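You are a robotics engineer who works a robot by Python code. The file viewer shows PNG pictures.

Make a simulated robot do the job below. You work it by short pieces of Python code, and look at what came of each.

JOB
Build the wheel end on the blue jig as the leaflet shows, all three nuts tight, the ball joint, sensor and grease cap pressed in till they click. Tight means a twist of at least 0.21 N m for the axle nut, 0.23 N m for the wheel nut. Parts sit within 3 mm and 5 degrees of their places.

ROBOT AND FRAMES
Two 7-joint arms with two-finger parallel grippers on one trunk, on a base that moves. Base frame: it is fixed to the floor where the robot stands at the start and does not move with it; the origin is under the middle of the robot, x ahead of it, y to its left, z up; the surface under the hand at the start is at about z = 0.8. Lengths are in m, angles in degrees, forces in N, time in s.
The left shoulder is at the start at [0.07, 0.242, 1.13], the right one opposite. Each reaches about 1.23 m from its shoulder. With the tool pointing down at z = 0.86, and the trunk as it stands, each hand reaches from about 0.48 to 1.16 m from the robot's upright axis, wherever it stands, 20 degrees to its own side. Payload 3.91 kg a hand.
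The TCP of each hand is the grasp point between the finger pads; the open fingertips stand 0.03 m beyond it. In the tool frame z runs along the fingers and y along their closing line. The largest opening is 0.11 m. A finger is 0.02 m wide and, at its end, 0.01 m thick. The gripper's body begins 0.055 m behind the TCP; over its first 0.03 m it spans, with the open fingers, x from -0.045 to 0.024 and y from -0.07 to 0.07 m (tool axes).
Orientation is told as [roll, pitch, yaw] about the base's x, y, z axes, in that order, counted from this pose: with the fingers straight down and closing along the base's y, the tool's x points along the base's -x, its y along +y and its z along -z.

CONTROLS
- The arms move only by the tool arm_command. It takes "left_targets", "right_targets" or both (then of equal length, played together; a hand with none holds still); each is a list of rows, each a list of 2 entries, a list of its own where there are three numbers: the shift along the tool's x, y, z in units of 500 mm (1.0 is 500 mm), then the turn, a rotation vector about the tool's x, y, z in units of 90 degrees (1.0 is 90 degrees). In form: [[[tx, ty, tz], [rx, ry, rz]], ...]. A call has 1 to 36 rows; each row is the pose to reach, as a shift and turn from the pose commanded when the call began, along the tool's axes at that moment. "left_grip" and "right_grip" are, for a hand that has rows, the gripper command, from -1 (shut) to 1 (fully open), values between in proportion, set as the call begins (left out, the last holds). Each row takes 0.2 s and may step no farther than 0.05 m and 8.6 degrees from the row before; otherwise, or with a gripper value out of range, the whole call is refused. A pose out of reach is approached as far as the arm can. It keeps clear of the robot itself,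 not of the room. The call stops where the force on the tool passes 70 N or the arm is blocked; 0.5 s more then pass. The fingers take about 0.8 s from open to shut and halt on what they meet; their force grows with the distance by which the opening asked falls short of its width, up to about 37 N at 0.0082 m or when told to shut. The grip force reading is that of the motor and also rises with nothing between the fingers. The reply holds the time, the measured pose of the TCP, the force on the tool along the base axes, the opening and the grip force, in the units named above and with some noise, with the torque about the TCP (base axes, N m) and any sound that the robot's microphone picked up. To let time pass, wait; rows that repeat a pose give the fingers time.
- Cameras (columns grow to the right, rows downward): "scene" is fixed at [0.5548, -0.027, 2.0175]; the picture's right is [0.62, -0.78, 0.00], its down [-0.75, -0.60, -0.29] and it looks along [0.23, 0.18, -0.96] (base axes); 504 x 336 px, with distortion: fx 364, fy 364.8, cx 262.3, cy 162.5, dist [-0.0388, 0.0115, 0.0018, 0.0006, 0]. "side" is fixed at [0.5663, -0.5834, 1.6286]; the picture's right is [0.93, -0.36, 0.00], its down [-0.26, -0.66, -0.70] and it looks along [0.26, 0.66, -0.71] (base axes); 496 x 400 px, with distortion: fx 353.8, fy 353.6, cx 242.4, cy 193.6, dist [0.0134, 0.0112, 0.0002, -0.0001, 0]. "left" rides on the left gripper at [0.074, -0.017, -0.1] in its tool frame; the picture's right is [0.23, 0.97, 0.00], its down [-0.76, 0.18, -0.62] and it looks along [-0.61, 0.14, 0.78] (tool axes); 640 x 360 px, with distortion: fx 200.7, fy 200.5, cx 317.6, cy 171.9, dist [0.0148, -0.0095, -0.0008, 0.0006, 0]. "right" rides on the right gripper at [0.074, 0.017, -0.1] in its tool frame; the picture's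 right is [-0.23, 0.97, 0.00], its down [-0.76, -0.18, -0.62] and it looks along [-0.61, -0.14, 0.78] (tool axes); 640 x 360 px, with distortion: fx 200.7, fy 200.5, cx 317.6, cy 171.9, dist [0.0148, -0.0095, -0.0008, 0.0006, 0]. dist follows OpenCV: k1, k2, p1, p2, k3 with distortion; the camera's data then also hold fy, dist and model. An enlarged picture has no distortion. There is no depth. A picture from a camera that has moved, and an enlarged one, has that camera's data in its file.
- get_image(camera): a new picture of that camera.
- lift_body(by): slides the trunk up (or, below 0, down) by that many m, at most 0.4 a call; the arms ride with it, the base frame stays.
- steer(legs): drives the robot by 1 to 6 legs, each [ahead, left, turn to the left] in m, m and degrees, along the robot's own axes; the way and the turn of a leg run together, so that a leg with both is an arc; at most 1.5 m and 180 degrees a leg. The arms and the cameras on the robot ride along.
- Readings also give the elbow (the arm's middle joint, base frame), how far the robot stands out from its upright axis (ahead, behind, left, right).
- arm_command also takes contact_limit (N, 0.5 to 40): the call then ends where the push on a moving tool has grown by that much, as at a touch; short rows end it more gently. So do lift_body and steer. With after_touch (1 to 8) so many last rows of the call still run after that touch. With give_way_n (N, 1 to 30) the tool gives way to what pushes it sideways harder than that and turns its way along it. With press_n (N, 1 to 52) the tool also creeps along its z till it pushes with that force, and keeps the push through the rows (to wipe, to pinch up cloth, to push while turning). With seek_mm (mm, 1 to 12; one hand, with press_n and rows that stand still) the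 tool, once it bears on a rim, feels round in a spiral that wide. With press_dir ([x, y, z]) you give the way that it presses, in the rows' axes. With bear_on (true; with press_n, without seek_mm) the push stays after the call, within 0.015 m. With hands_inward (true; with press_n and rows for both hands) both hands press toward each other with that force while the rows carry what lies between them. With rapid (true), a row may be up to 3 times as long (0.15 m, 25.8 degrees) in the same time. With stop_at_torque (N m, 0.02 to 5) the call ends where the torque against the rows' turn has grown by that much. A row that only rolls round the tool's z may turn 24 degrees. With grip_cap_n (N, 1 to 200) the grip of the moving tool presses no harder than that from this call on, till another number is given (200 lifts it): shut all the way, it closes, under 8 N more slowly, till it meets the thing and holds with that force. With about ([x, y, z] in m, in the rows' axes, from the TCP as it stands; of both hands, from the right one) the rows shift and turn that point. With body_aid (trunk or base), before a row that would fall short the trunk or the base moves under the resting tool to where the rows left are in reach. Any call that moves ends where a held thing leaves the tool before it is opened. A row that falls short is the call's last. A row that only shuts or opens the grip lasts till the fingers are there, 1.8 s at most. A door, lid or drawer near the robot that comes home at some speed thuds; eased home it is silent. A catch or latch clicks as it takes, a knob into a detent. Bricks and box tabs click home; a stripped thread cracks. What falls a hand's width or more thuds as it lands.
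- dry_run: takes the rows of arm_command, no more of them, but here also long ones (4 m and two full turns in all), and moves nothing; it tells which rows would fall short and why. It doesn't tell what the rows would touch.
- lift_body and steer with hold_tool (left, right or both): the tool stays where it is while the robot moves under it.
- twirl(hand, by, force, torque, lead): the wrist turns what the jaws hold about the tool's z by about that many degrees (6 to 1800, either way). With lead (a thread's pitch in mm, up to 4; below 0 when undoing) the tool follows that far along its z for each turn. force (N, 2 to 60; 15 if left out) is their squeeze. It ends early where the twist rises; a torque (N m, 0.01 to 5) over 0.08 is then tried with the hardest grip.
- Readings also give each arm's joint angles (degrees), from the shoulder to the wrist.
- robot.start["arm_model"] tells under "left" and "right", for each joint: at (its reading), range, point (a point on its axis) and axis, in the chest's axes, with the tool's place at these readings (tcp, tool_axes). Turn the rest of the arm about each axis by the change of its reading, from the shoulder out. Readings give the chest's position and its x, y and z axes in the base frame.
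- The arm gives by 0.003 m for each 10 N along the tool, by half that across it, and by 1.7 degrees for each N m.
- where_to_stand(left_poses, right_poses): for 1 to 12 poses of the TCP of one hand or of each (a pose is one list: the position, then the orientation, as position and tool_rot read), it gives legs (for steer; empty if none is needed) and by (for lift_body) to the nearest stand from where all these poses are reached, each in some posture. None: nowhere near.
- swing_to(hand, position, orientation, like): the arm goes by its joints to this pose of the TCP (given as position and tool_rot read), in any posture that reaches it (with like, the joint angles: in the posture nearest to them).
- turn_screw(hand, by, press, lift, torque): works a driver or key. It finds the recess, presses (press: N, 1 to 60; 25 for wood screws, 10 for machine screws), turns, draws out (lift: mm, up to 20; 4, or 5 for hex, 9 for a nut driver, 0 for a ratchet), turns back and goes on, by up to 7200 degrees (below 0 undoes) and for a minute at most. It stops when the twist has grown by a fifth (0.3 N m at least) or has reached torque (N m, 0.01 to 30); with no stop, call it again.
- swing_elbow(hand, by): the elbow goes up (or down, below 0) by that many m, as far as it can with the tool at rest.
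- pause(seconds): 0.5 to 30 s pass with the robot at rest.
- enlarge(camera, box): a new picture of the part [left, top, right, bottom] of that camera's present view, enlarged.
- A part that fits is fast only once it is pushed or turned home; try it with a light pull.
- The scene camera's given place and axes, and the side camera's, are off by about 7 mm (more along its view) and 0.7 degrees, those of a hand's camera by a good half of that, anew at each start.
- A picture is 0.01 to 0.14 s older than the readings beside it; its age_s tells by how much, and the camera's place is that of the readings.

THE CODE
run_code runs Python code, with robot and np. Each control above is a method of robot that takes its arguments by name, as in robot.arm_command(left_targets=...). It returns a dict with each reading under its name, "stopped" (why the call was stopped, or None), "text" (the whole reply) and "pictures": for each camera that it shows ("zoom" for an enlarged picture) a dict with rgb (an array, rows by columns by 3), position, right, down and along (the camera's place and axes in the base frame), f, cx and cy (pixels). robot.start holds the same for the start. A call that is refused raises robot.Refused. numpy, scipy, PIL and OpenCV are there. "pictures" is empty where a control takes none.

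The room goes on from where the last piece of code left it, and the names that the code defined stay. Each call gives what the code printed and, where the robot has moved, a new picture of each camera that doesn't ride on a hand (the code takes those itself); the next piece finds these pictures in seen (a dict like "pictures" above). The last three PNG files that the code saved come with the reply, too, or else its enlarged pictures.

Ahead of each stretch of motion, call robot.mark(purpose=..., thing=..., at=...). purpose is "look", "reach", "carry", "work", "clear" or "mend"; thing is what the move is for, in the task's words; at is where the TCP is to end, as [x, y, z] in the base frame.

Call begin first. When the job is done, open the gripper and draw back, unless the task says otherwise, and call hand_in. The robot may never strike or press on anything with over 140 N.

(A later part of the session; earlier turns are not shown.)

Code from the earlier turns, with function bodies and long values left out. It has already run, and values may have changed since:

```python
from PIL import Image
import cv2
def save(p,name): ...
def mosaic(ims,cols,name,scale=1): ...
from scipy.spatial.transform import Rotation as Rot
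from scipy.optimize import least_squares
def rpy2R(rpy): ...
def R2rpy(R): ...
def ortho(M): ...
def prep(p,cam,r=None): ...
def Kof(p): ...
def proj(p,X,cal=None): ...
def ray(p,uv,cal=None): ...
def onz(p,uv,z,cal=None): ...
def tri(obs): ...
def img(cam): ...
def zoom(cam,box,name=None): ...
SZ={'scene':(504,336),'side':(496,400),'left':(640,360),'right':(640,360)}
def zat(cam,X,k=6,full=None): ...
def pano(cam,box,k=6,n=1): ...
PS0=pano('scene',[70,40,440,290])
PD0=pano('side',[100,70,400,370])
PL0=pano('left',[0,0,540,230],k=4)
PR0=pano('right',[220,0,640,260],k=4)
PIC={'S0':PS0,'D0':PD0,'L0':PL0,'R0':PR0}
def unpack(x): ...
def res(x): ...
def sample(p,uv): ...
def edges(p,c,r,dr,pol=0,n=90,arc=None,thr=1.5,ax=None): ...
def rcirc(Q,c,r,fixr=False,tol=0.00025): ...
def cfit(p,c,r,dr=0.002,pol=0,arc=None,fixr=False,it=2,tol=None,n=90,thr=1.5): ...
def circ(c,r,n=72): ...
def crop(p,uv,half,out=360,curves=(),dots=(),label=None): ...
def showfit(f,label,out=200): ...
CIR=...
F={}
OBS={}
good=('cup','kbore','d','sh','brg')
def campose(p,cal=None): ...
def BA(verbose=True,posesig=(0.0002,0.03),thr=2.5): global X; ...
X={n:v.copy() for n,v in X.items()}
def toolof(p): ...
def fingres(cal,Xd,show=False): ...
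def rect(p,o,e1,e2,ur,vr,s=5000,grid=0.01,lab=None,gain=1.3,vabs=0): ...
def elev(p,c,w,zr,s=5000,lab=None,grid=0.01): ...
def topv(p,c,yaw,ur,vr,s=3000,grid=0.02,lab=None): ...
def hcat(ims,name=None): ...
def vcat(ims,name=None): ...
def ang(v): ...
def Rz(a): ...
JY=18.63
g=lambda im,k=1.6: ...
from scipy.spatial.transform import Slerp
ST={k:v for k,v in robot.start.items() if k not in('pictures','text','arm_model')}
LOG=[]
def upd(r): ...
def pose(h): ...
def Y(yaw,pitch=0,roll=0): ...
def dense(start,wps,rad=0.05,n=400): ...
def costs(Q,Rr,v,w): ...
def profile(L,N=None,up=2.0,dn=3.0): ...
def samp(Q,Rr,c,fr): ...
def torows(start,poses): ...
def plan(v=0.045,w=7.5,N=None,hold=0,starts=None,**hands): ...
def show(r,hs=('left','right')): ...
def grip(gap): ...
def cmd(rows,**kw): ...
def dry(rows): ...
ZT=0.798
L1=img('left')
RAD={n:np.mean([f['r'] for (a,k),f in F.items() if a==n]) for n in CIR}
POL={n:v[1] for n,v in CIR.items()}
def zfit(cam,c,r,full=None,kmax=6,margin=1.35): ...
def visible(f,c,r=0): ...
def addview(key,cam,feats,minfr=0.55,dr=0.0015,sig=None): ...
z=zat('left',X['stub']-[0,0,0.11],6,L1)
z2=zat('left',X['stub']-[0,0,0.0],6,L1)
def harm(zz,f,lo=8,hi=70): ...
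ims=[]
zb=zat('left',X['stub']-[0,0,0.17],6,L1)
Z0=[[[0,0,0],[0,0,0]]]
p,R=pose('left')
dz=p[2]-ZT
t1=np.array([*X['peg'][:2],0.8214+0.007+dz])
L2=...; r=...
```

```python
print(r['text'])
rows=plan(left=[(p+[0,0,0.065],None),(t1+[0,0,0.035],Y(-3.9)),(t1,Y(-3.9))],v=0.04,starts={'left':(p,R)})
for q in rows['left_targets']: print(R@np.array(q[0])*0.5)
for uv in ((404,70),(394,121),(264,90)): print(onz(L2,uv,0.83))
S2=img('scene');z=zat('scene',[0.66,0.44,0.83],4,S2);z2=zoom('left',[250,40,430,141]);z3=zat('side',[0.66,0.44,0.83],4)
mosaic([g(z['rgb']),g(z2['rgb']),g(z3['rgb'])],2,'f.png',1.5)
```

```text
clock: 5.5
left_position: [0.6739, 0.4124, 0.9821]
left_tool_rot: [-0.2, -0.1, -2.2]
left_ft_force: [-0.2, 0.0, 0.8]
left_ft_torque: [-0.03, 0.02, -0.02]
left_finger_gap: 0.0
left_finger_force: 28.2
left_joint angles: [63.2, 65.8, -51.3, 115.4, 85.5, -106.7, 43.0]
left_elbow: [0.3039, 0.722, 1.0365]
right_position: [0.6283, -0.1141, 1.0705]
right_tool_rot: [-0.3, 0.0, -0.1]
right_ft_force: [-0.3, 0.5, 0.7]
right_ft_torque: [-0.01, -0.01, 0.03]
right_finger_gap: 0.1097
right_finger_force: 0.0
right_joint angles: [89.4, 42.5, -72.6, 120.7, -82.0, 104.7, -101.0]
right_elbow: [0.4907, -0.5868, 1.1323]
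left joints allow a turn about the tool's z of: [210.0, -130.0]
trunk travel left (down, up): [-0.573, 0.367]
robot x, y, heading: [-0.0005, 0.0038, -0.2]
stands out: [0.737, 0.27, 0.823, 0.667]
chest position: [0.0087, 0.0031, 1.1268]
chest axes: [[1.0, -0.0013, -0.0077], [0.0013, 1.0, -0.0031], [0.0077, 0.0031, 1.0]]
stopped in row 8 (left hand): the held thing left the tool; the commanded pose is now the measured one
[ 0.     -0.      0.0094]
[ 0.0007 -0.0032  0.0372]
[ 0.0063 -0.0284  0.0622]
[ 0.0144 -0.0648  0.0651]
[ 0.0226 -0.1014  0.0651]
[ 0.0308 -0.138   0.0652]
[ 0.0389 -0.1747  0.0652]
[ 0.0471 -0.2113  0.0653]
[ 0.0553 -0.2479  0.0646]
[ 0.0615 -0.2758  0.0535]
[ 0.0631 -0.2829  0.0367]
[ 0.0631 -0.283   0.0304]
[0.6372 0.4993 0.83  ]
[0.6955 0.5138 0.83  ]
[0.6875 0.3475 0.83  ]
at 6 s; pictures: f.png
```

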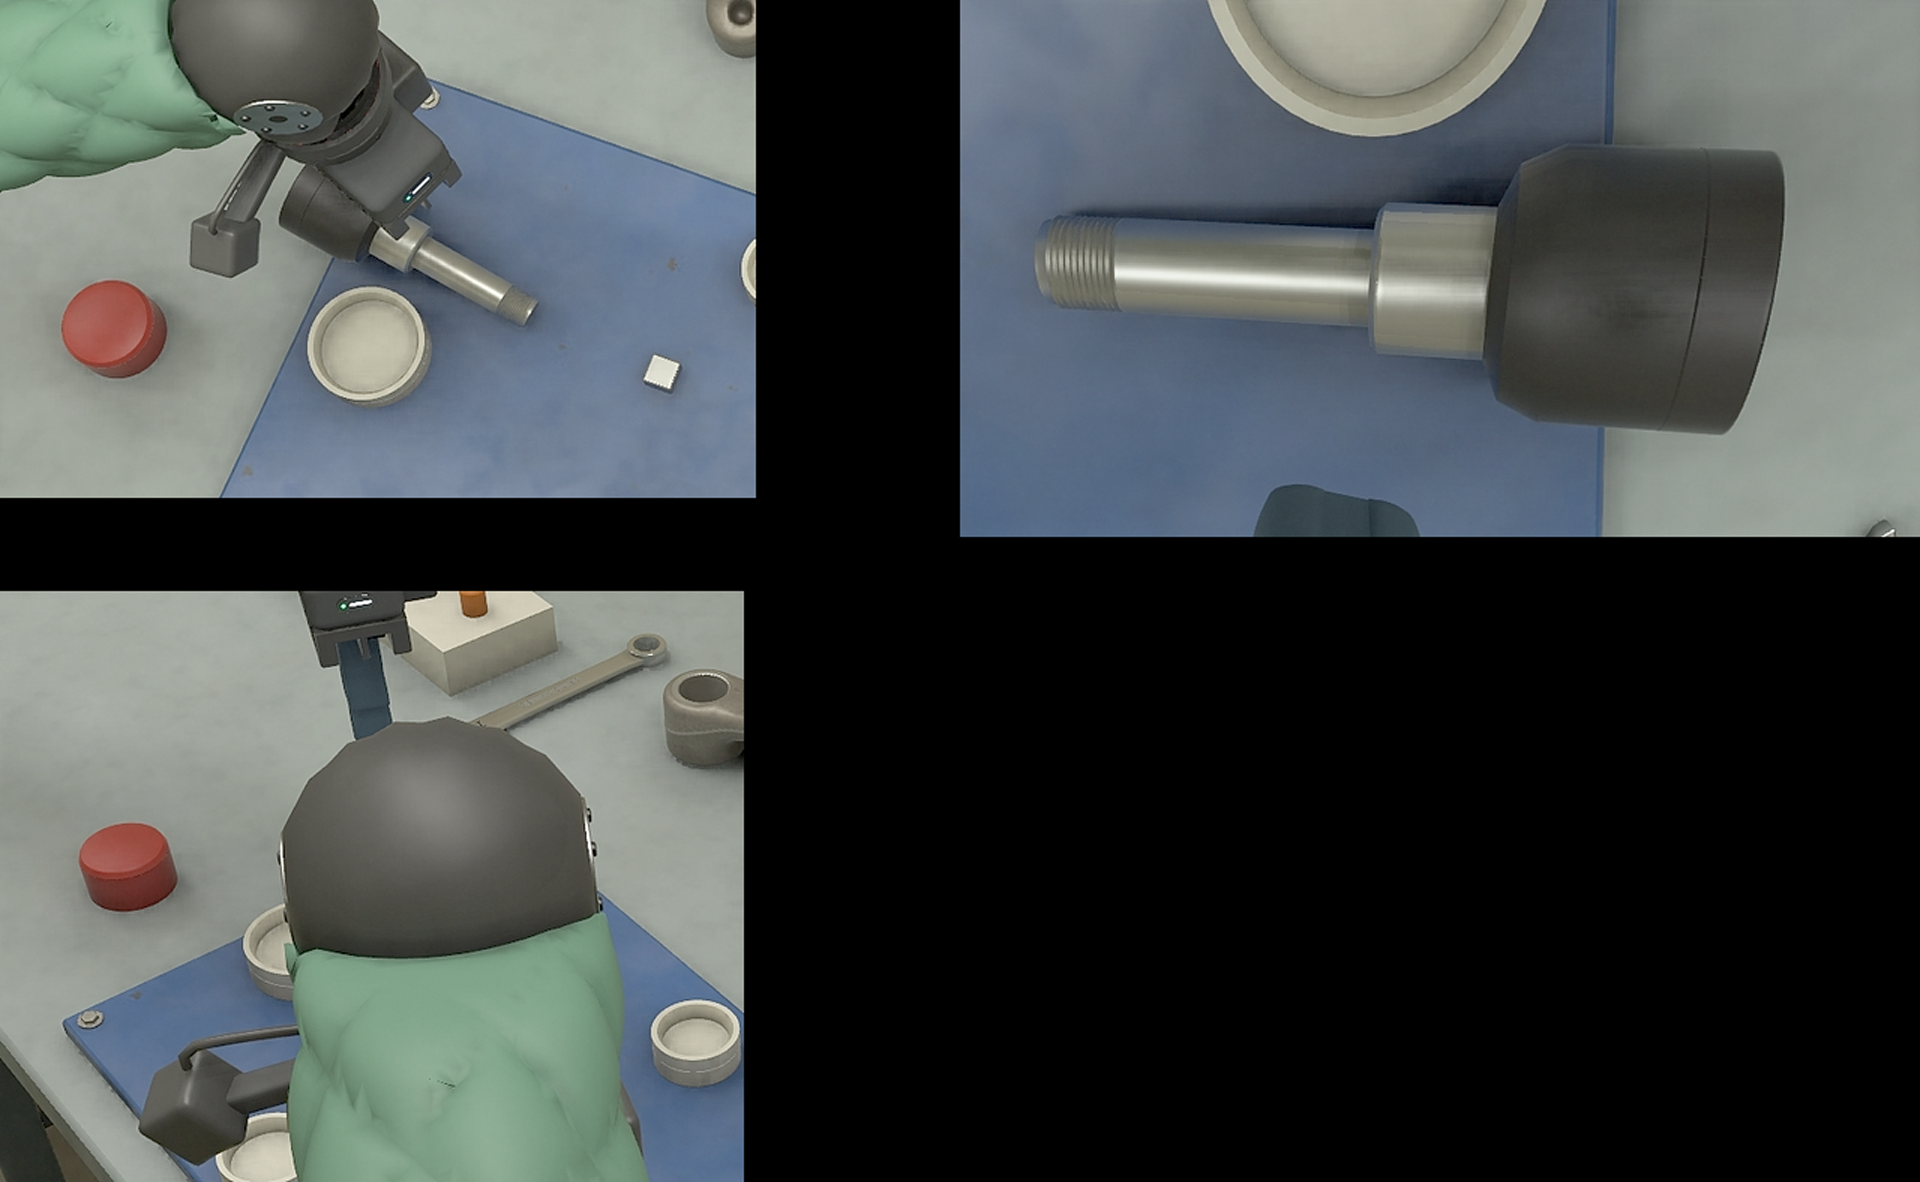

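```python
def track(model,x0,pics,search=(8,4,2.5,2),prior=None,thr=1.0,sc=0.001):
    x=np.array(x0,float);xp=x.copy()
    for S in search:
        D=[]
        for p in pics:
            P,T=model(x,p)[:2];pol=model(x,p)[2] if len(model(x,p))>2 else np.zeros(len(P))
            uv=proj(p,P);t=proj(p,P+1e-4*T)-uv;t/=np.linalg.norm(t,axis=1)[:,None]+1e-12;n=np.c_[t[:,1],-t[:,0]]
            S_=S*p.get('ss',1);ts=np.linspace(-S_,S_,int(4*S_)*1+9);I=sample(p,uv[:,None]+n[:,None]*ts[None,:,None])
            G=np.linalg.norm(np.gradient(I,ts,axis=1),axis=2)/1.7;G=G*np.exp(-0.5*(ts/S_)**2)[None]
            ok=np.isfinite(G).all(1);G=np.nan_to_num(G);k=G.argmax(1);mx=G.max(1);ok&=(k>0)&(k<len(ts)-1)&(mx>thr)
            k=np.clip(k,1,len(ts)-2);i=np.arange(len(k));a,b,c=G[i,k-1],G[i,k],G[i,k+1]
            off=ts[k]+np.clip(0.5*(a-c)/(a-2*b+c-1e-9),-1,1)*(ts[1]-ts[0]);D.append((p,uv+n*off[:,None],n,ok))
        def res(x):
            r=[(((proj(p,model(x,p)[0])-e)*n).sum(1)/p.get('ss',1))[ok] for p,e,n,ok in D]
            if prior is not None: r.append((x-xp)/prior*0.5)
            return np.concatenate(r)
        s=least_squares(res,x,loss='cauchy',f_scale=max(0.4,S/6),x_scale=sc);x=s.x
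    out=[]
    for p,e,n,ok in D:
        d=((proj(p,model(x,p)[0])-e)*n).sum(1)/p.get('ss',1);out.append((p,e,ok&(np.abs(d)<0.8),ok))
    sd=0.5*np.sqrt(np.diag(np.linalg.pinv(s.jac.T@s.jac)))
    return x,sd,out
def showtrack(out,size=500):
    ims=[]
    for p,e,inl,ok in out:
        c=(e[ok].min(0)+e[ok].max(0))/2;half=(e[ok].max(0)-e[ok].min(0)).max()*0.6+5;q=dict(p);q['rgb']=g(p['rgb'],1.4)
        ims.append(crop(q,c,half,size,dots=[(e[inl],(0,255,0)),(e[ok&~inl],(255,0,0))],label=f"{p['cam']} {inl.sum()}/{len(e)}"))
    return ims
def sil(p,o,a,r,s0,s1,n=12,sides=(1,-1)):
    C=campose(p)[1];v=C-o;v=v-a*(v@a);d=np.linalg.norm(v);v/=d;w=np.cross(a,v);ca=r/d;sa=np.sqrt(1-ca*ca)
    P=np.concatenate([o+np.linspace(s0,s1,n)[:,None]*a+r*(ca*v+sg*sa*w) for sg in sides]);return P,np.tile(a,(len(P),1))
def ring(p,o,a,r,s,arc=(-70,70),n=20,ref=None):
    C=campose(p)[1];v=C-o if ref is None else np.array(ref,float);v=v-a*(v@a);v/=np.linalg.norm(v);w=np.cross(a,v);t=np.radians(np.linspace(arc[0],arc[1],n))[:,None]
    return o+s*a+r*(np.cos(t)*v+np.sin(t)*w),-np.sin(t)*v+np.cos(t)*w
def join(L): return np.concatenate([l[0] for l in L]),np.concatenate([l[1] for l in L])
def axis(az,el): return np.array([np.cos(az)*np.cos(el),np.sin(az)*np.cos(el),np.sin(el)])
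def mstub(x,p):
    o=x[:3];a=axis(x[3],x[4])
    return join([sil(p,o,a,0.028,0.003,0.038),sil(p,o,a,0.015,0.058,0.074,8),sil(p,o,a,0.010,0.082,0.13),ring(p,o,a,0.028,0.0,(-50,50)),ring(p,o,a,0.010,0.134,(-50,50),8)])
zs=zat('scene',[0.675,0.43,0.83],6,S2);zl=zoom('left',[250,40,430,141])
o0=np.array([0.666,0.500,0.840]);tp=np.array([0.6875,0.347,0.819]);a0=(tp-o0)/np.linalg.norm(tp-o0)
xs,sd,out=track(mstub,[*o0,np.arctan2(a0[1],a0[0]),np.arcsin(a0[2])],[zl,zs],search=(14,8,4,2.5,2))
print(xs[:3],np.degrees(xs[3:]),sd);hcat(showtrack(out,700),'f.png');
```

```text
[0.6605 0.4953 0.8474] [-79.4433  -8.4854] [0.0001 0.0001 0.0004 0.0016 0.0042]
at 6 s; pictures: f.png
```

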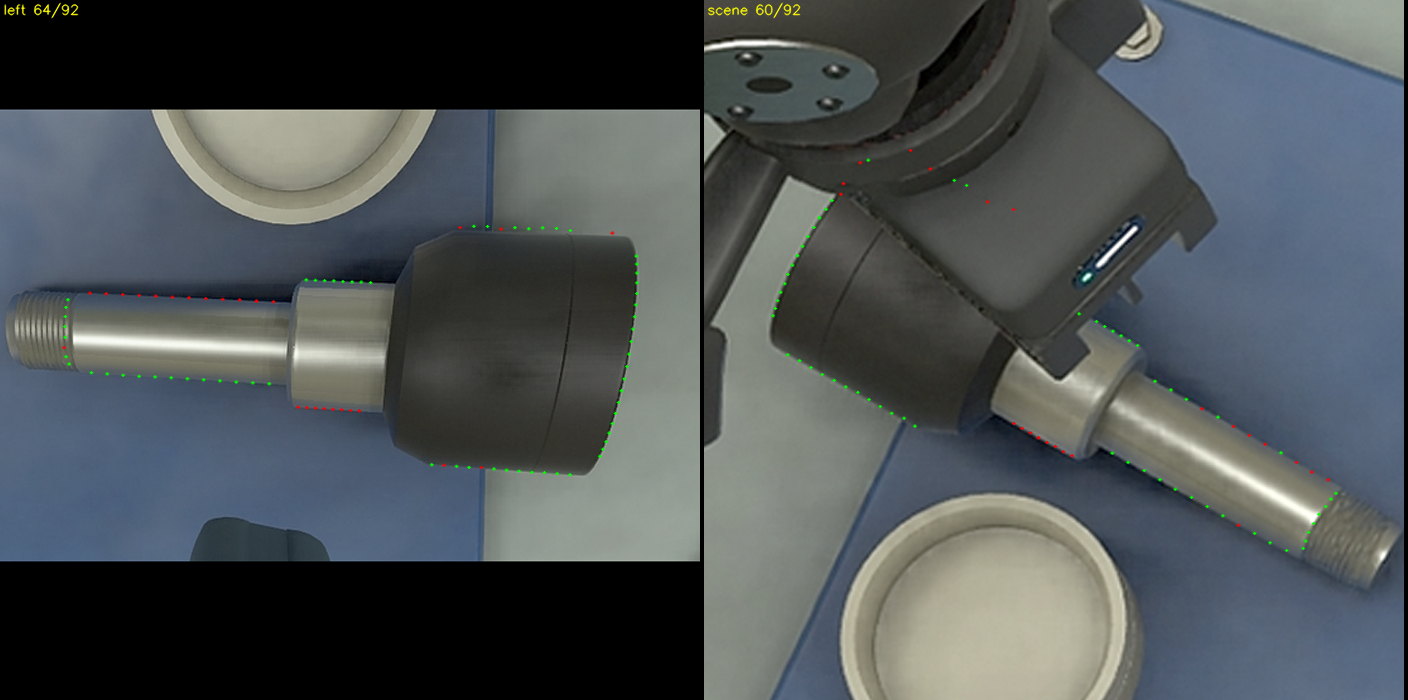

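```python
def mstub2(x,p):
    o=x[:3];a=axis(x[3],x[4]);r1,r2,r3,s1=x[5:9]
    return join([sil(p,o,a,r1,0.003,0.036,sides=(1,-1) if p['cam']!='scene' else (-1,)),sil(p,o,a,r2,0.058,0.074,8),sil(p,o,a,r3,0.082,0.128),ring(p,o,a,r1,0.0,(-50,50)),ring(p,o,a,r3,s1,(-50,50),8)])
xs2,sd,out=track(mstub2,[*xs,0.028,0.015,0.01,0.133],[zl,zs],search=(6,4,2.5,2))
print(xs2[:3],np.degrees(xs2[3:5]),xs2[5:],sd);ims=showtrack(out,500)
def seg(A,B,n=15,m=0.15):
    A=np.asarray(A,float);B=np.asarray(B,float);t=np.linspace(m,1-m,n)[:,None];return A+(B-A)*t,np.tile((B-A)/np.linalg.norm(B-A),(n,1))
def poly(c,yaw,ap,k,n=8,m=0.2):
    V=[np.asarray(c)+ap/np.cos(np.pi/k)*np.array([np.cos(yaw+(2*i+1)*np.pi/k),np.sin(yaw+(2*i+1)*np.pi/k),0]) for i in range(k)]
    return join([seg(V[i],V[(i+1)%k],n,m) for i in range(k)])
zp=zat('left',X['peg'],6,L2)
xp,sd,out=track(lambda x,p:poly(x[:3],x[3],x[4],4),[*X['peg'],np.radians(JY),0.0085],[PS0,PL0,PR0,zp],search=(4,3,2));print(xp[:3],np.degrees(xp[3]),xp[4],sd)
ims+=showtrack(out,250)
hcat(ims,'f.png')
hcat([elev(PD0,X['cupB'],0.04,(0.77,0.865),6000),elev(PR0,X['peg'],0.03,(0.79,0.84),8000),elev(PD0,X['b2'],0.04,(0.78,0.84),6000)],'e1.png');
```

```text
[0.6591 0.4941 0.8546] [-78.5801 -12.1332] [0.0267 0.0151 0.0098 0.1333] [0.0003 0.0002 0.0009 0.0026 0.008  0.0001 0.     0.     0.0002]
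[0.7097 0.2655 0.8219] 18.766401785980925 0.008255790727597603 [0.0001 0.     0.0001 0.0091 0.    ]
at 6 s; pictures: e1.png
```

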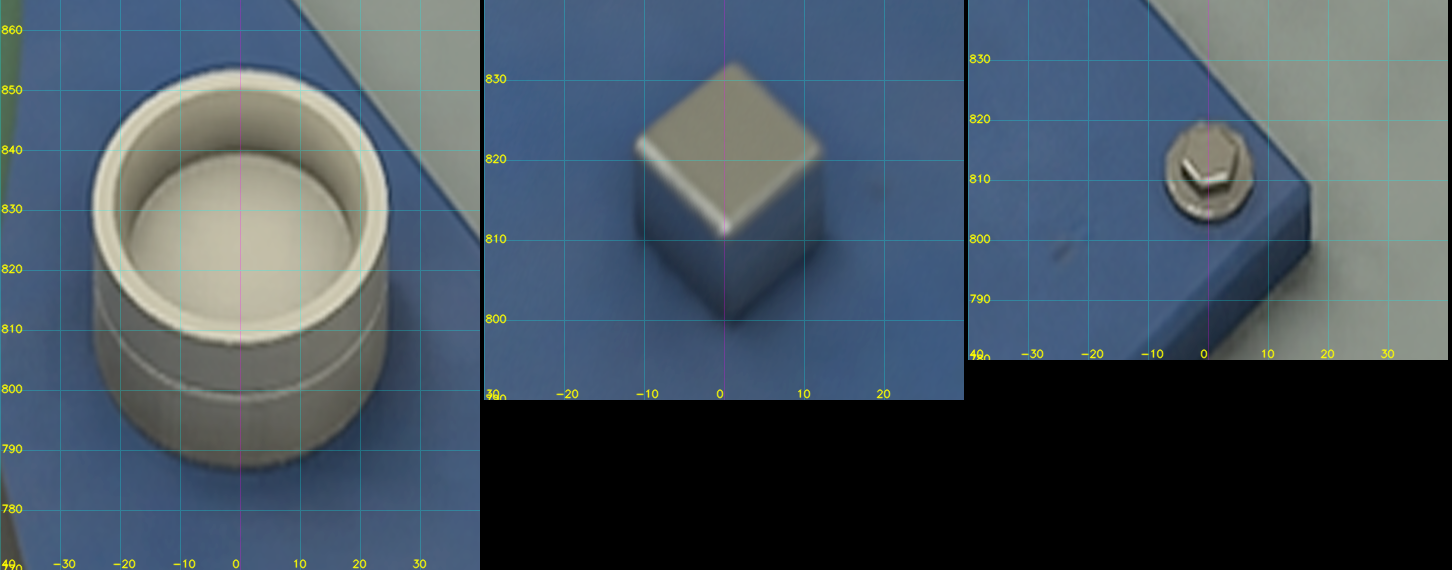

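```python
ims=addview('L2','left',['cupA','cupB','cupC','hub']);BA()
zl['dp']=PIC['L2']['dp']
def mstub3(x,p): return mstub2(np.array([x[0],x[1],0.8439,x[2],np.radians(-9),*x[3:]]),p)
xs3,sd,out=track(mstub3,[*xs[:2],xs[3],0.028,0.015,0.01,0.133],[zl,zs],search=(8,6,4,2.5,2));print(xs3,np.degrees(xs3[2]),[o[2].sum() for o in out])
hcat(showtrack(out,600),'f.png')
so=np.array([*xs3[:2],0.8439]);sa=axis(xs3[2],np.radians(-9))
def stubgrasp(th,s=0.033,beyond=0.012):
    yv=np.cross([0,0,1],sa);yv/=np.linalg.norm(yv);up=np.cross(sa,yv)
    w=np.cos(np.radians(th))*sa+np.sin(np.radians(th))*up;zt=-w
    xt=sa-w*(sa@w);xt/=np.linalg.norm(xt);Rg=np.array([xt,np.cross(zt,xt),zt]).T
    return so+s*sa+w*beyond,Rg
def tilt(yaw,th): return Rz(yaw)@Y(0,th)
for th in (62,70):
    pg,Rg=stubgrasp(th);print(pg,R2rpy(Rg))
    ob=Rg.T@(so-pg);ab=Rg.T@sa
    for yaw in (100,130,160,180):
        Rf=tilt(yaw,-th);Rf=Rf if (Rf@ab)[2]>0.99 else tilt(yaw,th)
        pf=np.array([*X['peg'][:2],0.83])-Rf@ob
        print(th,yaw,pf,Rf[:,2],Rf@ab,robot.dry_run(left_targets=torows(pose('left'),[(pg-0.07*Rg[:,2],Rg),(pg,Rg),(pg+[0,0,0.1],Rg),(pf+[0,0,0.05],Rf),(pf,Rf)]))['text'])
```

```text
cupA L2 moved mm [ 1.47 -0.02]
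cupB L2 moved mm [ 1.64 -0.09]
cupC L2 moved mm [1.31 0.51]
hub L2 moved mm [2.14 2.89]
scene [  7.2  -1.2 -18.9] [ 0.44 -0.4  -0.3 ] sd [1.5 1.6 1.2]
side [2.4 1.2 9.5] [0.03 0.14 0.03] sd [1.1 1.2 1.1]
left [-1.3 -3.   7.4] [ 0.12 -0.18  0.07] sd [0.1 0.6 1.1]
right [ 3.4 -2.4 -4.1] [-0.07  0.25  0.19] sd [0.2 0.6 1.1]
cost 46.24456576522573 dof 141 peg sd [0.0006 0.0003 0.0012]
L0 [-0.1   0.2   0.23] [-0.042  0.01   0.031]
R0 [ 0.02  0.2  -0.01] [-0.012  0.     0.018]
L1 [0.07 0.08 0.02] [-0.008  0.008 -0.03 ]
L2 [ 0.06 -0.49 -0.24] [ 0.063 -0.018 -0.004]
[ 0.6609  0.497  -1.3875  0.0278  0.0155  0.01    0.1345] -79.49674775068105 [np.int64(83), np.int64(65)]
[0.6681 0.4578 0.8483] [  0.     -37.     100.5033]
62 100 [0.7081 0.276  0.8686] [ 0.1533 -0.8695 -0.4695] [-0. -0.  1.] every row is in reach
62 130 [0.7031 0.2737 0.8686] [ 0.5675 -0.6764 -0.4695] [-0.  0.  1.] every row is in reach
62 160 [0.7    0.2692 0.8686] [ 0.8297 -0.302  -0.4695] [-0. -0.  1.] every row is in reach
62 180 [0.6993 0.2656 0.8686] [ 0.8829 -0.     -0.4695] [-0. -0.  1.] every row is in reach
[0.6679 0.4592 0.8492] [ -0.     -29.     100.5033]
70 100 [0.708  0.2767 0.8671] [ 0.1632 -0.9254 -0.342 ] [-0.  0.  1.] every row is in reach
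70 130 [0.7027 0.2742 0.8671] [ 0.604  -0.7198 -0.342 ] [-0.  0.  1.] every row is in reach
70 160 [0.6993 0.2694 0.8671] [ 0.883  -0.3214 -0.342 ] [-0.  0.  1.] every row is in reach
70 180 [0.6986 0.2656 0.8671] [ 0.9397 -0.     -0.342 ] [-0. -0.  1.] every row is in reach
at 6 s; pictures: scene, side, f.png
```

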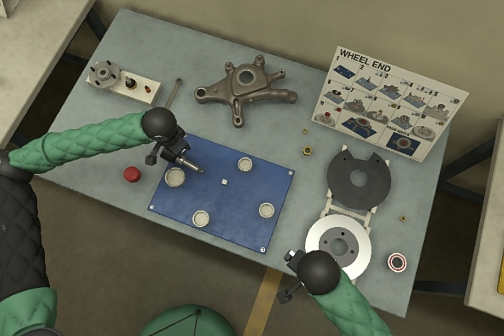

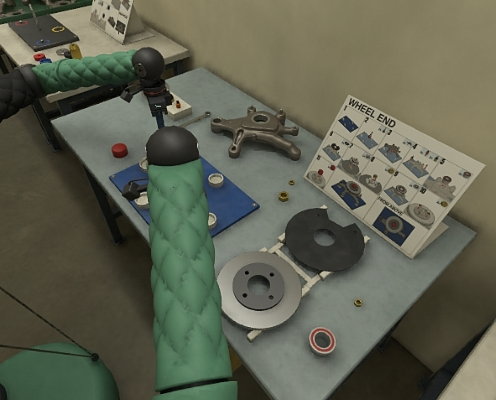

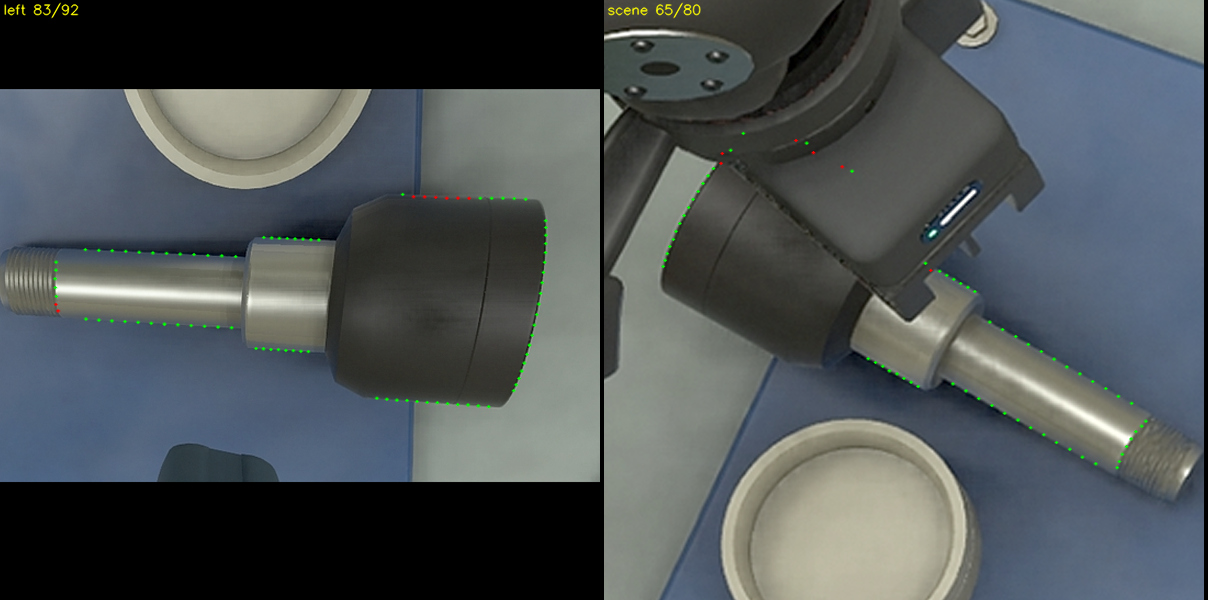

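```python
for k in [k for k in OBS if k[1]=='L2']: del OBS[k]
BA(False)
L2b=img('left');Rt,pt=toolof(L2b);ST['left_position']=pt.tolist();ST['left_tool_rot']=R2rpy(Rt).tolist()
pg,Rg=stubgrasp(62,0.034,0.012)
robot.mark(purpose='mend',thing='stub axle',at=pg.tolist())
r=cmd(plan(left=[(pg-0.065*Rg[:,2]+[0,0,0.005],Rg,0.02),(pg,Rg)],v=0.025),left_grip=grip(0.072))
def look(h,name='h.png',gain=1.2):
    f=img(h);Rt,pt=toolof(f);print(h,'cam pose',pt,R2rpy(Rt))
    Image.fromarray(cv2.resize(g(f['rgb'],gain),None,fx=2,fy=2,interpolation=cv2.INTER_CUBIC)).save(name);return f
L3=look('left');print(pg,R2rpy(Rg))
```

```text
t 10.2 stopped: None [("left joints allow a turn about the tool's z of", [330.0, -20.0])]
  left [0.6657, 0.4598, 0.8477] [-0.1, -37.4, 100.7] F [1.2, -0.8, -0.6] T [0.0, -0.05, 0.0] gap 0.0722 0.1 q [92.0, 62.3, -106.2, 114.2, 67.3, -109.7, 152.2]
left cam pose [0.6668 0.46   0.8485] [ -0.0229 -37.5529 100.709 ]
[0.6683 0.4569 0.8482] [  0.     -37.     100.5033]
at 10 s; pictures: scene, side, h.png
```

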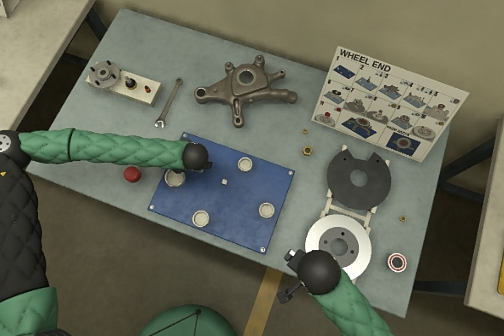

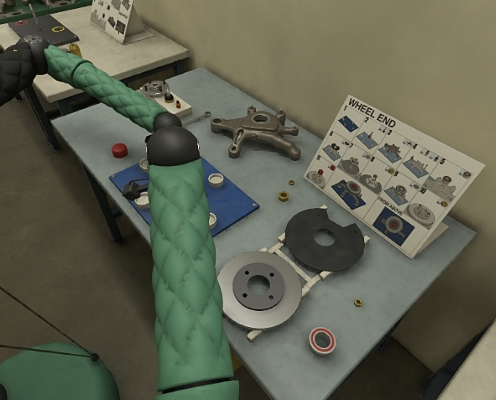

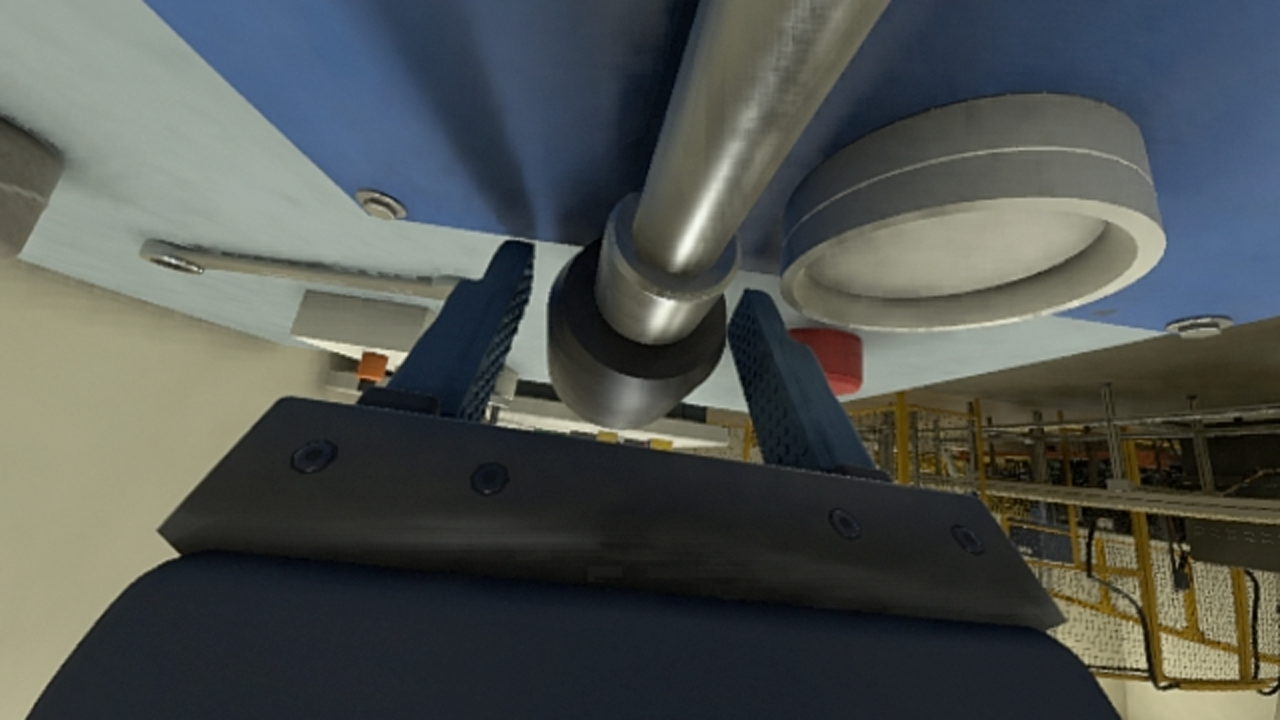

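```python
def sync(h):
    f=img(h);Rt,pt=toolof(f);ST[h+'_position']=pt.tolist();ST[h+'_tool_rot']=R2rpy(Rt).tolist();return f
sync('left')
r=cmd(plan(left=[(pg,Rg)],N=2))
r=cmd({'left_targets':Z0},left_grip=-1)
L4=sync('left');p,R=pose('left')
if r['left_finger_gap']>0.05:
    r=cmd(plan(left=[(p+[0,0,0.017],R)],N=5,hold=3))
    L5=look('left')
    mosaic([g(L4['rgb']),g(L5['rgb'])],1,'h.png',2)
```

```text
t 11.0 stopped: None [("left joints allow a turn about the tool's z of", [330.0, -20.0])]
  left [0.6671, 0.4552, 0.8493] [-0.4, -37.0, 100.8] F [-0.1, -0.3, 0.0] T [-0.01, 0.01, -0.02] gap 0.0722 0.1 q [91.8, 62.1, -105.9, 114.2, 67.5, -109.4, 152.4]
t 12.1 stopped: None [('left_mean force', [-0.97, -0.43, 0.01]), ('right_mean force', [0.05, 0.03, -0.16]), ("left joints allow a turn about the tool's z of", [330.0, -20.0])]
  left [0.667, 0.4561, 0.8484] [-0.2, -36.4, 100.7] F [-1.4, -0.8, 0.4] T [0.08, 0.07, -0.02] gap 0.0558 36.9 q [91.7, 62.3, -105.7, 114.1, 67.7, -109.1, 152.2]
t 13.8 stopped: None [('left_mean force', [-0.13, 0.2, -12.31]), ('right_mean force', [0.02, 0.3, 0.13]), ("left joints allow a turn about the tool's z of", [320.0, -20.0])]
  left [0.668, 0.4554, 0.8647] [-0.2, -36.5, 100.7] F [-0.3, -0.8, -12.0] T [0.01, 0.0, -0.02] gap 0.0558 36.8 q [92.5, 62.6, -104.7, 114.7, 68.5, -110.4, 151.8]
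left cam pose [0.669  0.455  0.8645] [ -0.1558 -36.4574 100.6931]
at 14 s; pictures: scene, side, h.png
```

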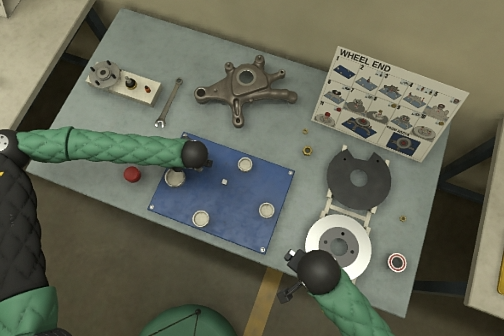

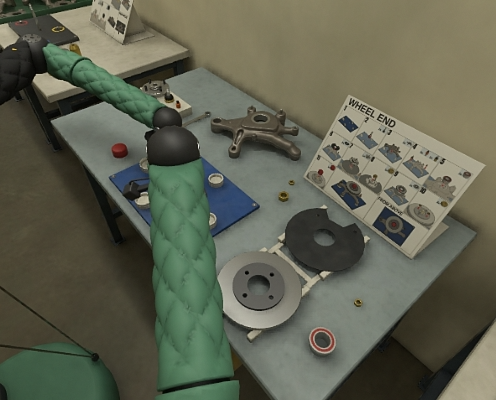

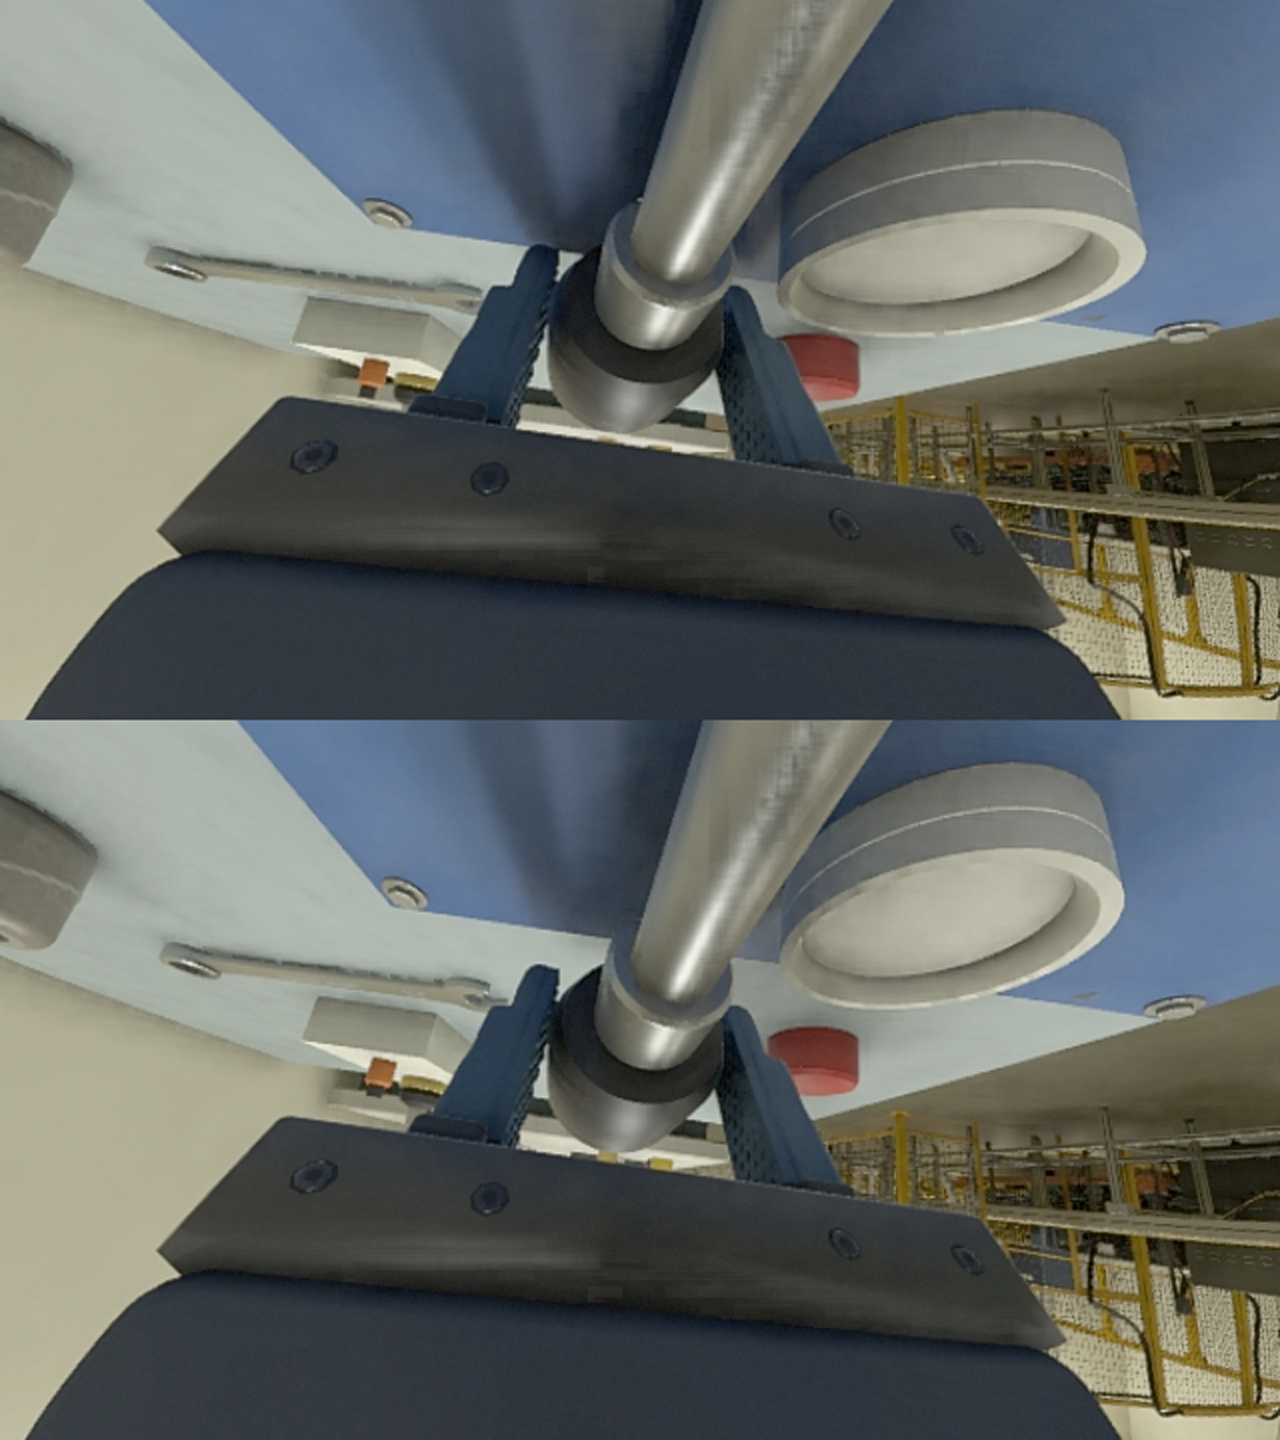

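```python
def mstub4(x,p,o0=None):
    o=x[:3];a=Rot.from_rotvec([x[3],x[4],x[5]]).apply(A0)
    if p['cam']=='left': return join([sil(p,o,a,0.0155,0.058,0.073,8),sil(p,o,a,0.010,0.082,0.112,14),ring(p,o,a,0.028,0.0,(-35,35)),ring(p,o,a,0.010,0.078,(-60,60),14),ring(p,o,a,0.0235,0.052,(-70,70),20)])
    return join([sil(p,o,a,0.028,0.003,0.036),sil(p,o,a,0.0155,0.058,0.073,8),sil(p,o,a,0.010,0.082,0.128),ring(p,o,a,0.010,0.1345,(-50,50),8),ring(p,o,a,0.028,0.0,(-50,50))])
A0=sa.copy()
zl=zoom('left',[230,0,470,225]);zl['ss']=1.5
x,sd,out=track(mstub4,[*(so+[0,0,0.016]),0,0,0],[zl],search=(14,8,5,3,2),prior=np.array([.003,.003,.003,.03,.03,.03]))
Rt,pt=toolof(zl);ob=Rt.T@(x[:3]-pt);ab=Rt.T@Rot.from_rotvec(x[3:]).apply(A0);print(x,sd,ob,ab,np.degrees(np.arctan2(ab[0],-ab[2])))
hcat(showtrack(out,800),'f.png');
```

```text
[ 0.6623  0.4986  0.8654  0.0348  0.0041 -0.0169] [0.0003 0.0004 0.0001 0.0062 0.0312 0.0063] [-0.036  -0.0014  0.0255] [ 0.9028  0.0183 -0.4297] 64.5483568823455
at 14 s; pictures: f.png
```

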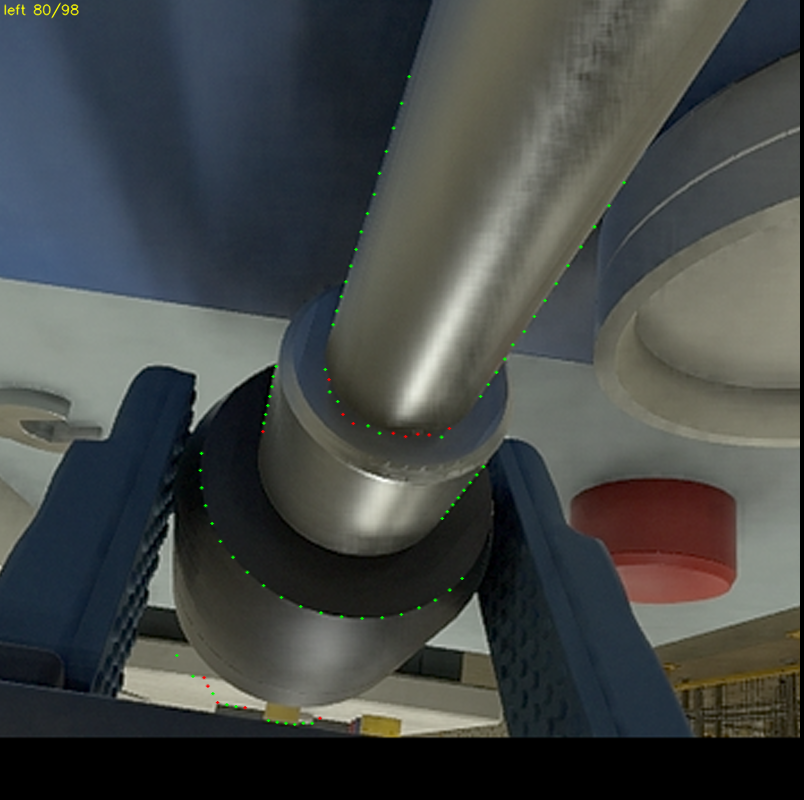

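```python
Rt,pt=toolof(L4);ob=Rt.T@(so-pt);ab=Rt.T@sa;ob[1]=0;ab[1]=0;ab/=np.linalg.norm(ab);th=np.degrees(np.arctan2(ab[0],-ab[2]));print(ob,th)
X['peg']=np.array([0.7097,0.2655,0.8219]);PEG=X['peg'].copy()
Rf=tilt(105,th);print(Rf@ab)
pf=np.array([*PEG[:2],0.834])-Rf@ob
sync('left');p,R=pose('left')
Rm_=Slerp([0,1],Rot.from_matrix([R,Rf]))
rows=plan(left=[(p+[0,-0.01,0.06],Rm_(0.2).as_matrix(),0.04),(pf+[0,0.02,0.05],Rm_(0.92).as_matrix(),0.04),(pf,Rf)],v=0.025,w=5,hold=2)
lo=[]
for q in rows['left_targets']:
    pp=p+R@np.array(q[0])*0.5;RR=R@Rot.from_rotvec(np.array(q[1])*np.pi/2).as_matrix();o_=pp+RR@ob;a_=RR@ab
    lo.append(round(min(o_[2]-0.028*np.sqrt(1-min(1,a_[2]**2)),(o_+0.153*a_)[2]-0.01,(o_+0.04*a_)[2]-0.028*np.sqrt(1-min(1,a_[2]**2))),3))
print(len(lo),lo);d=dry(rows)
if 'every row' in d['text']:
    robot.mark(purpose='carry',thing='stub axle',at=(pf-[0,0,0.024]).tolist())
    r=cmd(rows);L6=look('left')
```

```text
[-0.0315  0.      0.0274] 62.457107531196826
[-0. -0.  1.]
25 [np.float64(0.831), np.float64(0.842), np.float64(0.855), np.float64(0.864), np.float64(0.87), np.float64(0.872), np.float64(0.873), np.float64(0.873), np.float64(0.871), np.float64(0.87), np.float64(0.87), np.float64(0.869), np.float64(0.869), np.float64(0.87), np.float64(0.871), np.float64(0.872), np.float64(0.872), np.float64(0.872), np.float64(0.871), np.float64(0.863), np.float64(0.848), np.float64(0.837), np.float64(0.834), np.float64(0.834), np.float64(0.834)]
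every row is in reach
t 18.9 stopped: None [('left_mean force', [0.14, 0.2, -12.46]), ('right_mean force', [-0.28, -0.25, 0.37]), ("left joints allow a turn about the tool's z of", [300.0, -80.0])]
  left [0.7067, 0.2753, 0.8743] [0.0, 62.2, 104.8] F [0.6, -0.6, -12.7] T [0.13, 0.02, -0.02] gap 0.0558 37.0 q [69.5, 71.1, -82.9, 113.3, 132.7, -36.0, 115.2]
left cam pose [0.7089 0.2745 0.8741] [  0.2729  62.0579 105.0168]
at 19 s; pictures: scene, side, h.png
```

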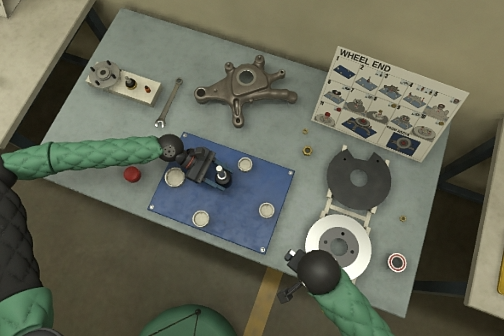

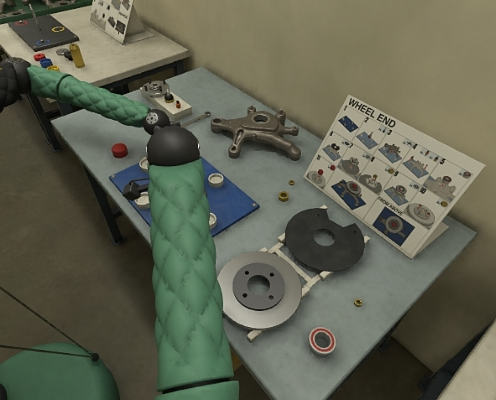

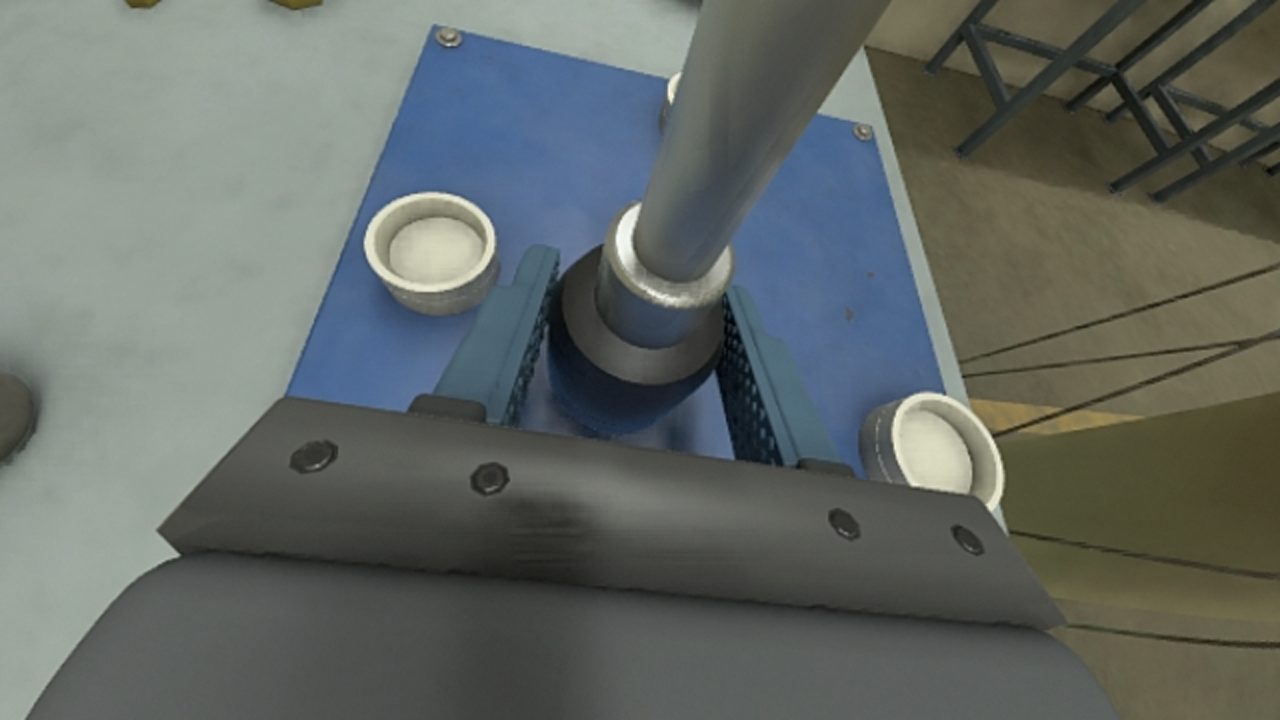

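```python
for l in LOG: print(l['clock'],l['right_position'],l['right_tool_rot'],l['chest position'],l['robot x, y, heading'])
R6=img('right');print(toolof(R6)[1],toolof(PR0)[1]);L6b=img('left');print(toolof(L6b)[1],L6b['rd'],L6b['age_s'])
ims=addview('R6','right',['cupB','cupC','dc','d1','d2','d3','d4','kbore'])+addview('L6','left',['cupB','cupD'])
S6=img('scene');zs=zat('scene',[*PEG[:2],0.9],6,S6);zr=zat('right',[*PEG[:2],0.89],3,R6)
hcat([cv2.resize(g(zs['rgb']),None,fx=2,fy=2),cv2.resize(g(zr['rgb']),None,fx=1.5,fy=1.5)],'h.png');mosaic(ims,10,'f.png')
```

```text
2.6 [0.6306, -0.1157, 1.0685] [-0.2, 0.1, 0.0] [0.0094, 0.0024, 1.13] [-0.0006, 0.0038, -0.1]
3.6 [0.6307, -0.1156, 1.0685] [-0.2, 0.1, 0.0] [0.0096, 0.0028, 1.13] [-0.0006, 0.0038, -0.1]
5.5 [0.6283, -0.1141, 1.0705] [-0.3, 0.0, -0.1] [0.0087, 0.0031, 1.1268] [-0.0005, 0.0038, -0.2]
10.2 [0.6308, -0.1157, 1.0695] [-0.2, 0.1, 0.0] [0.0094, 0.0028, 1.1265] [-0.0006, 0.0038, -0.1]
11.0 [0.6309, -0.1158, 1.0694] [-0.2, 0.1, 0.0] [0.0095, 0.0027, 1.1265] [-0.0006, 0.0038, -0.1]
12.1 [0.6307, -0.1157, 1.0695] [-0.2, 0.1, 0.0] [0.0093, 0.0027, 1.1265] [-0.0006, 0.0038, -0.1]
13.8 [0.6309, -0.1156, 1.0695] [-0.2, 0.1, 0.0] [0.0103, 0.0029, 1.1264] [-0.0006, 0.0038, -0.1]
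18.9 [0.631, -0.1158, 1.0693] [-0.2, 0.1, 0.0] [0.0108, 0.0019, 1.122] [-0.0006, 0.0038, -0.1]
[ 0.6319 -0.1136  1.068 ] [ 0.6309 -0.1149  1.0693]
[0.7089 0.2745 0.8741] {'stopped': None, 'taken': ''} 0.043
cupB R6 moved mm [1.02 1.9 ]
cupC R6 moved mm [0.99 1.73]
dc R6 moved mm [0.85 2.01]
d1 R6 moved mm [0.93 1.95]
d2 R6 moved mm [0.99 1.94]
d3 R6 moved mm [0.92 2.02]
d4 R6 moved mm [0.97 1.98]
kbore R6 moved mm [1.77 2.97]
cupB L6 moved mm [ 0.27 -0.2 ]
cupD L6 moved mm [ 0.16 -0.48]
at 19 s; pictures: h.png, f.png
```

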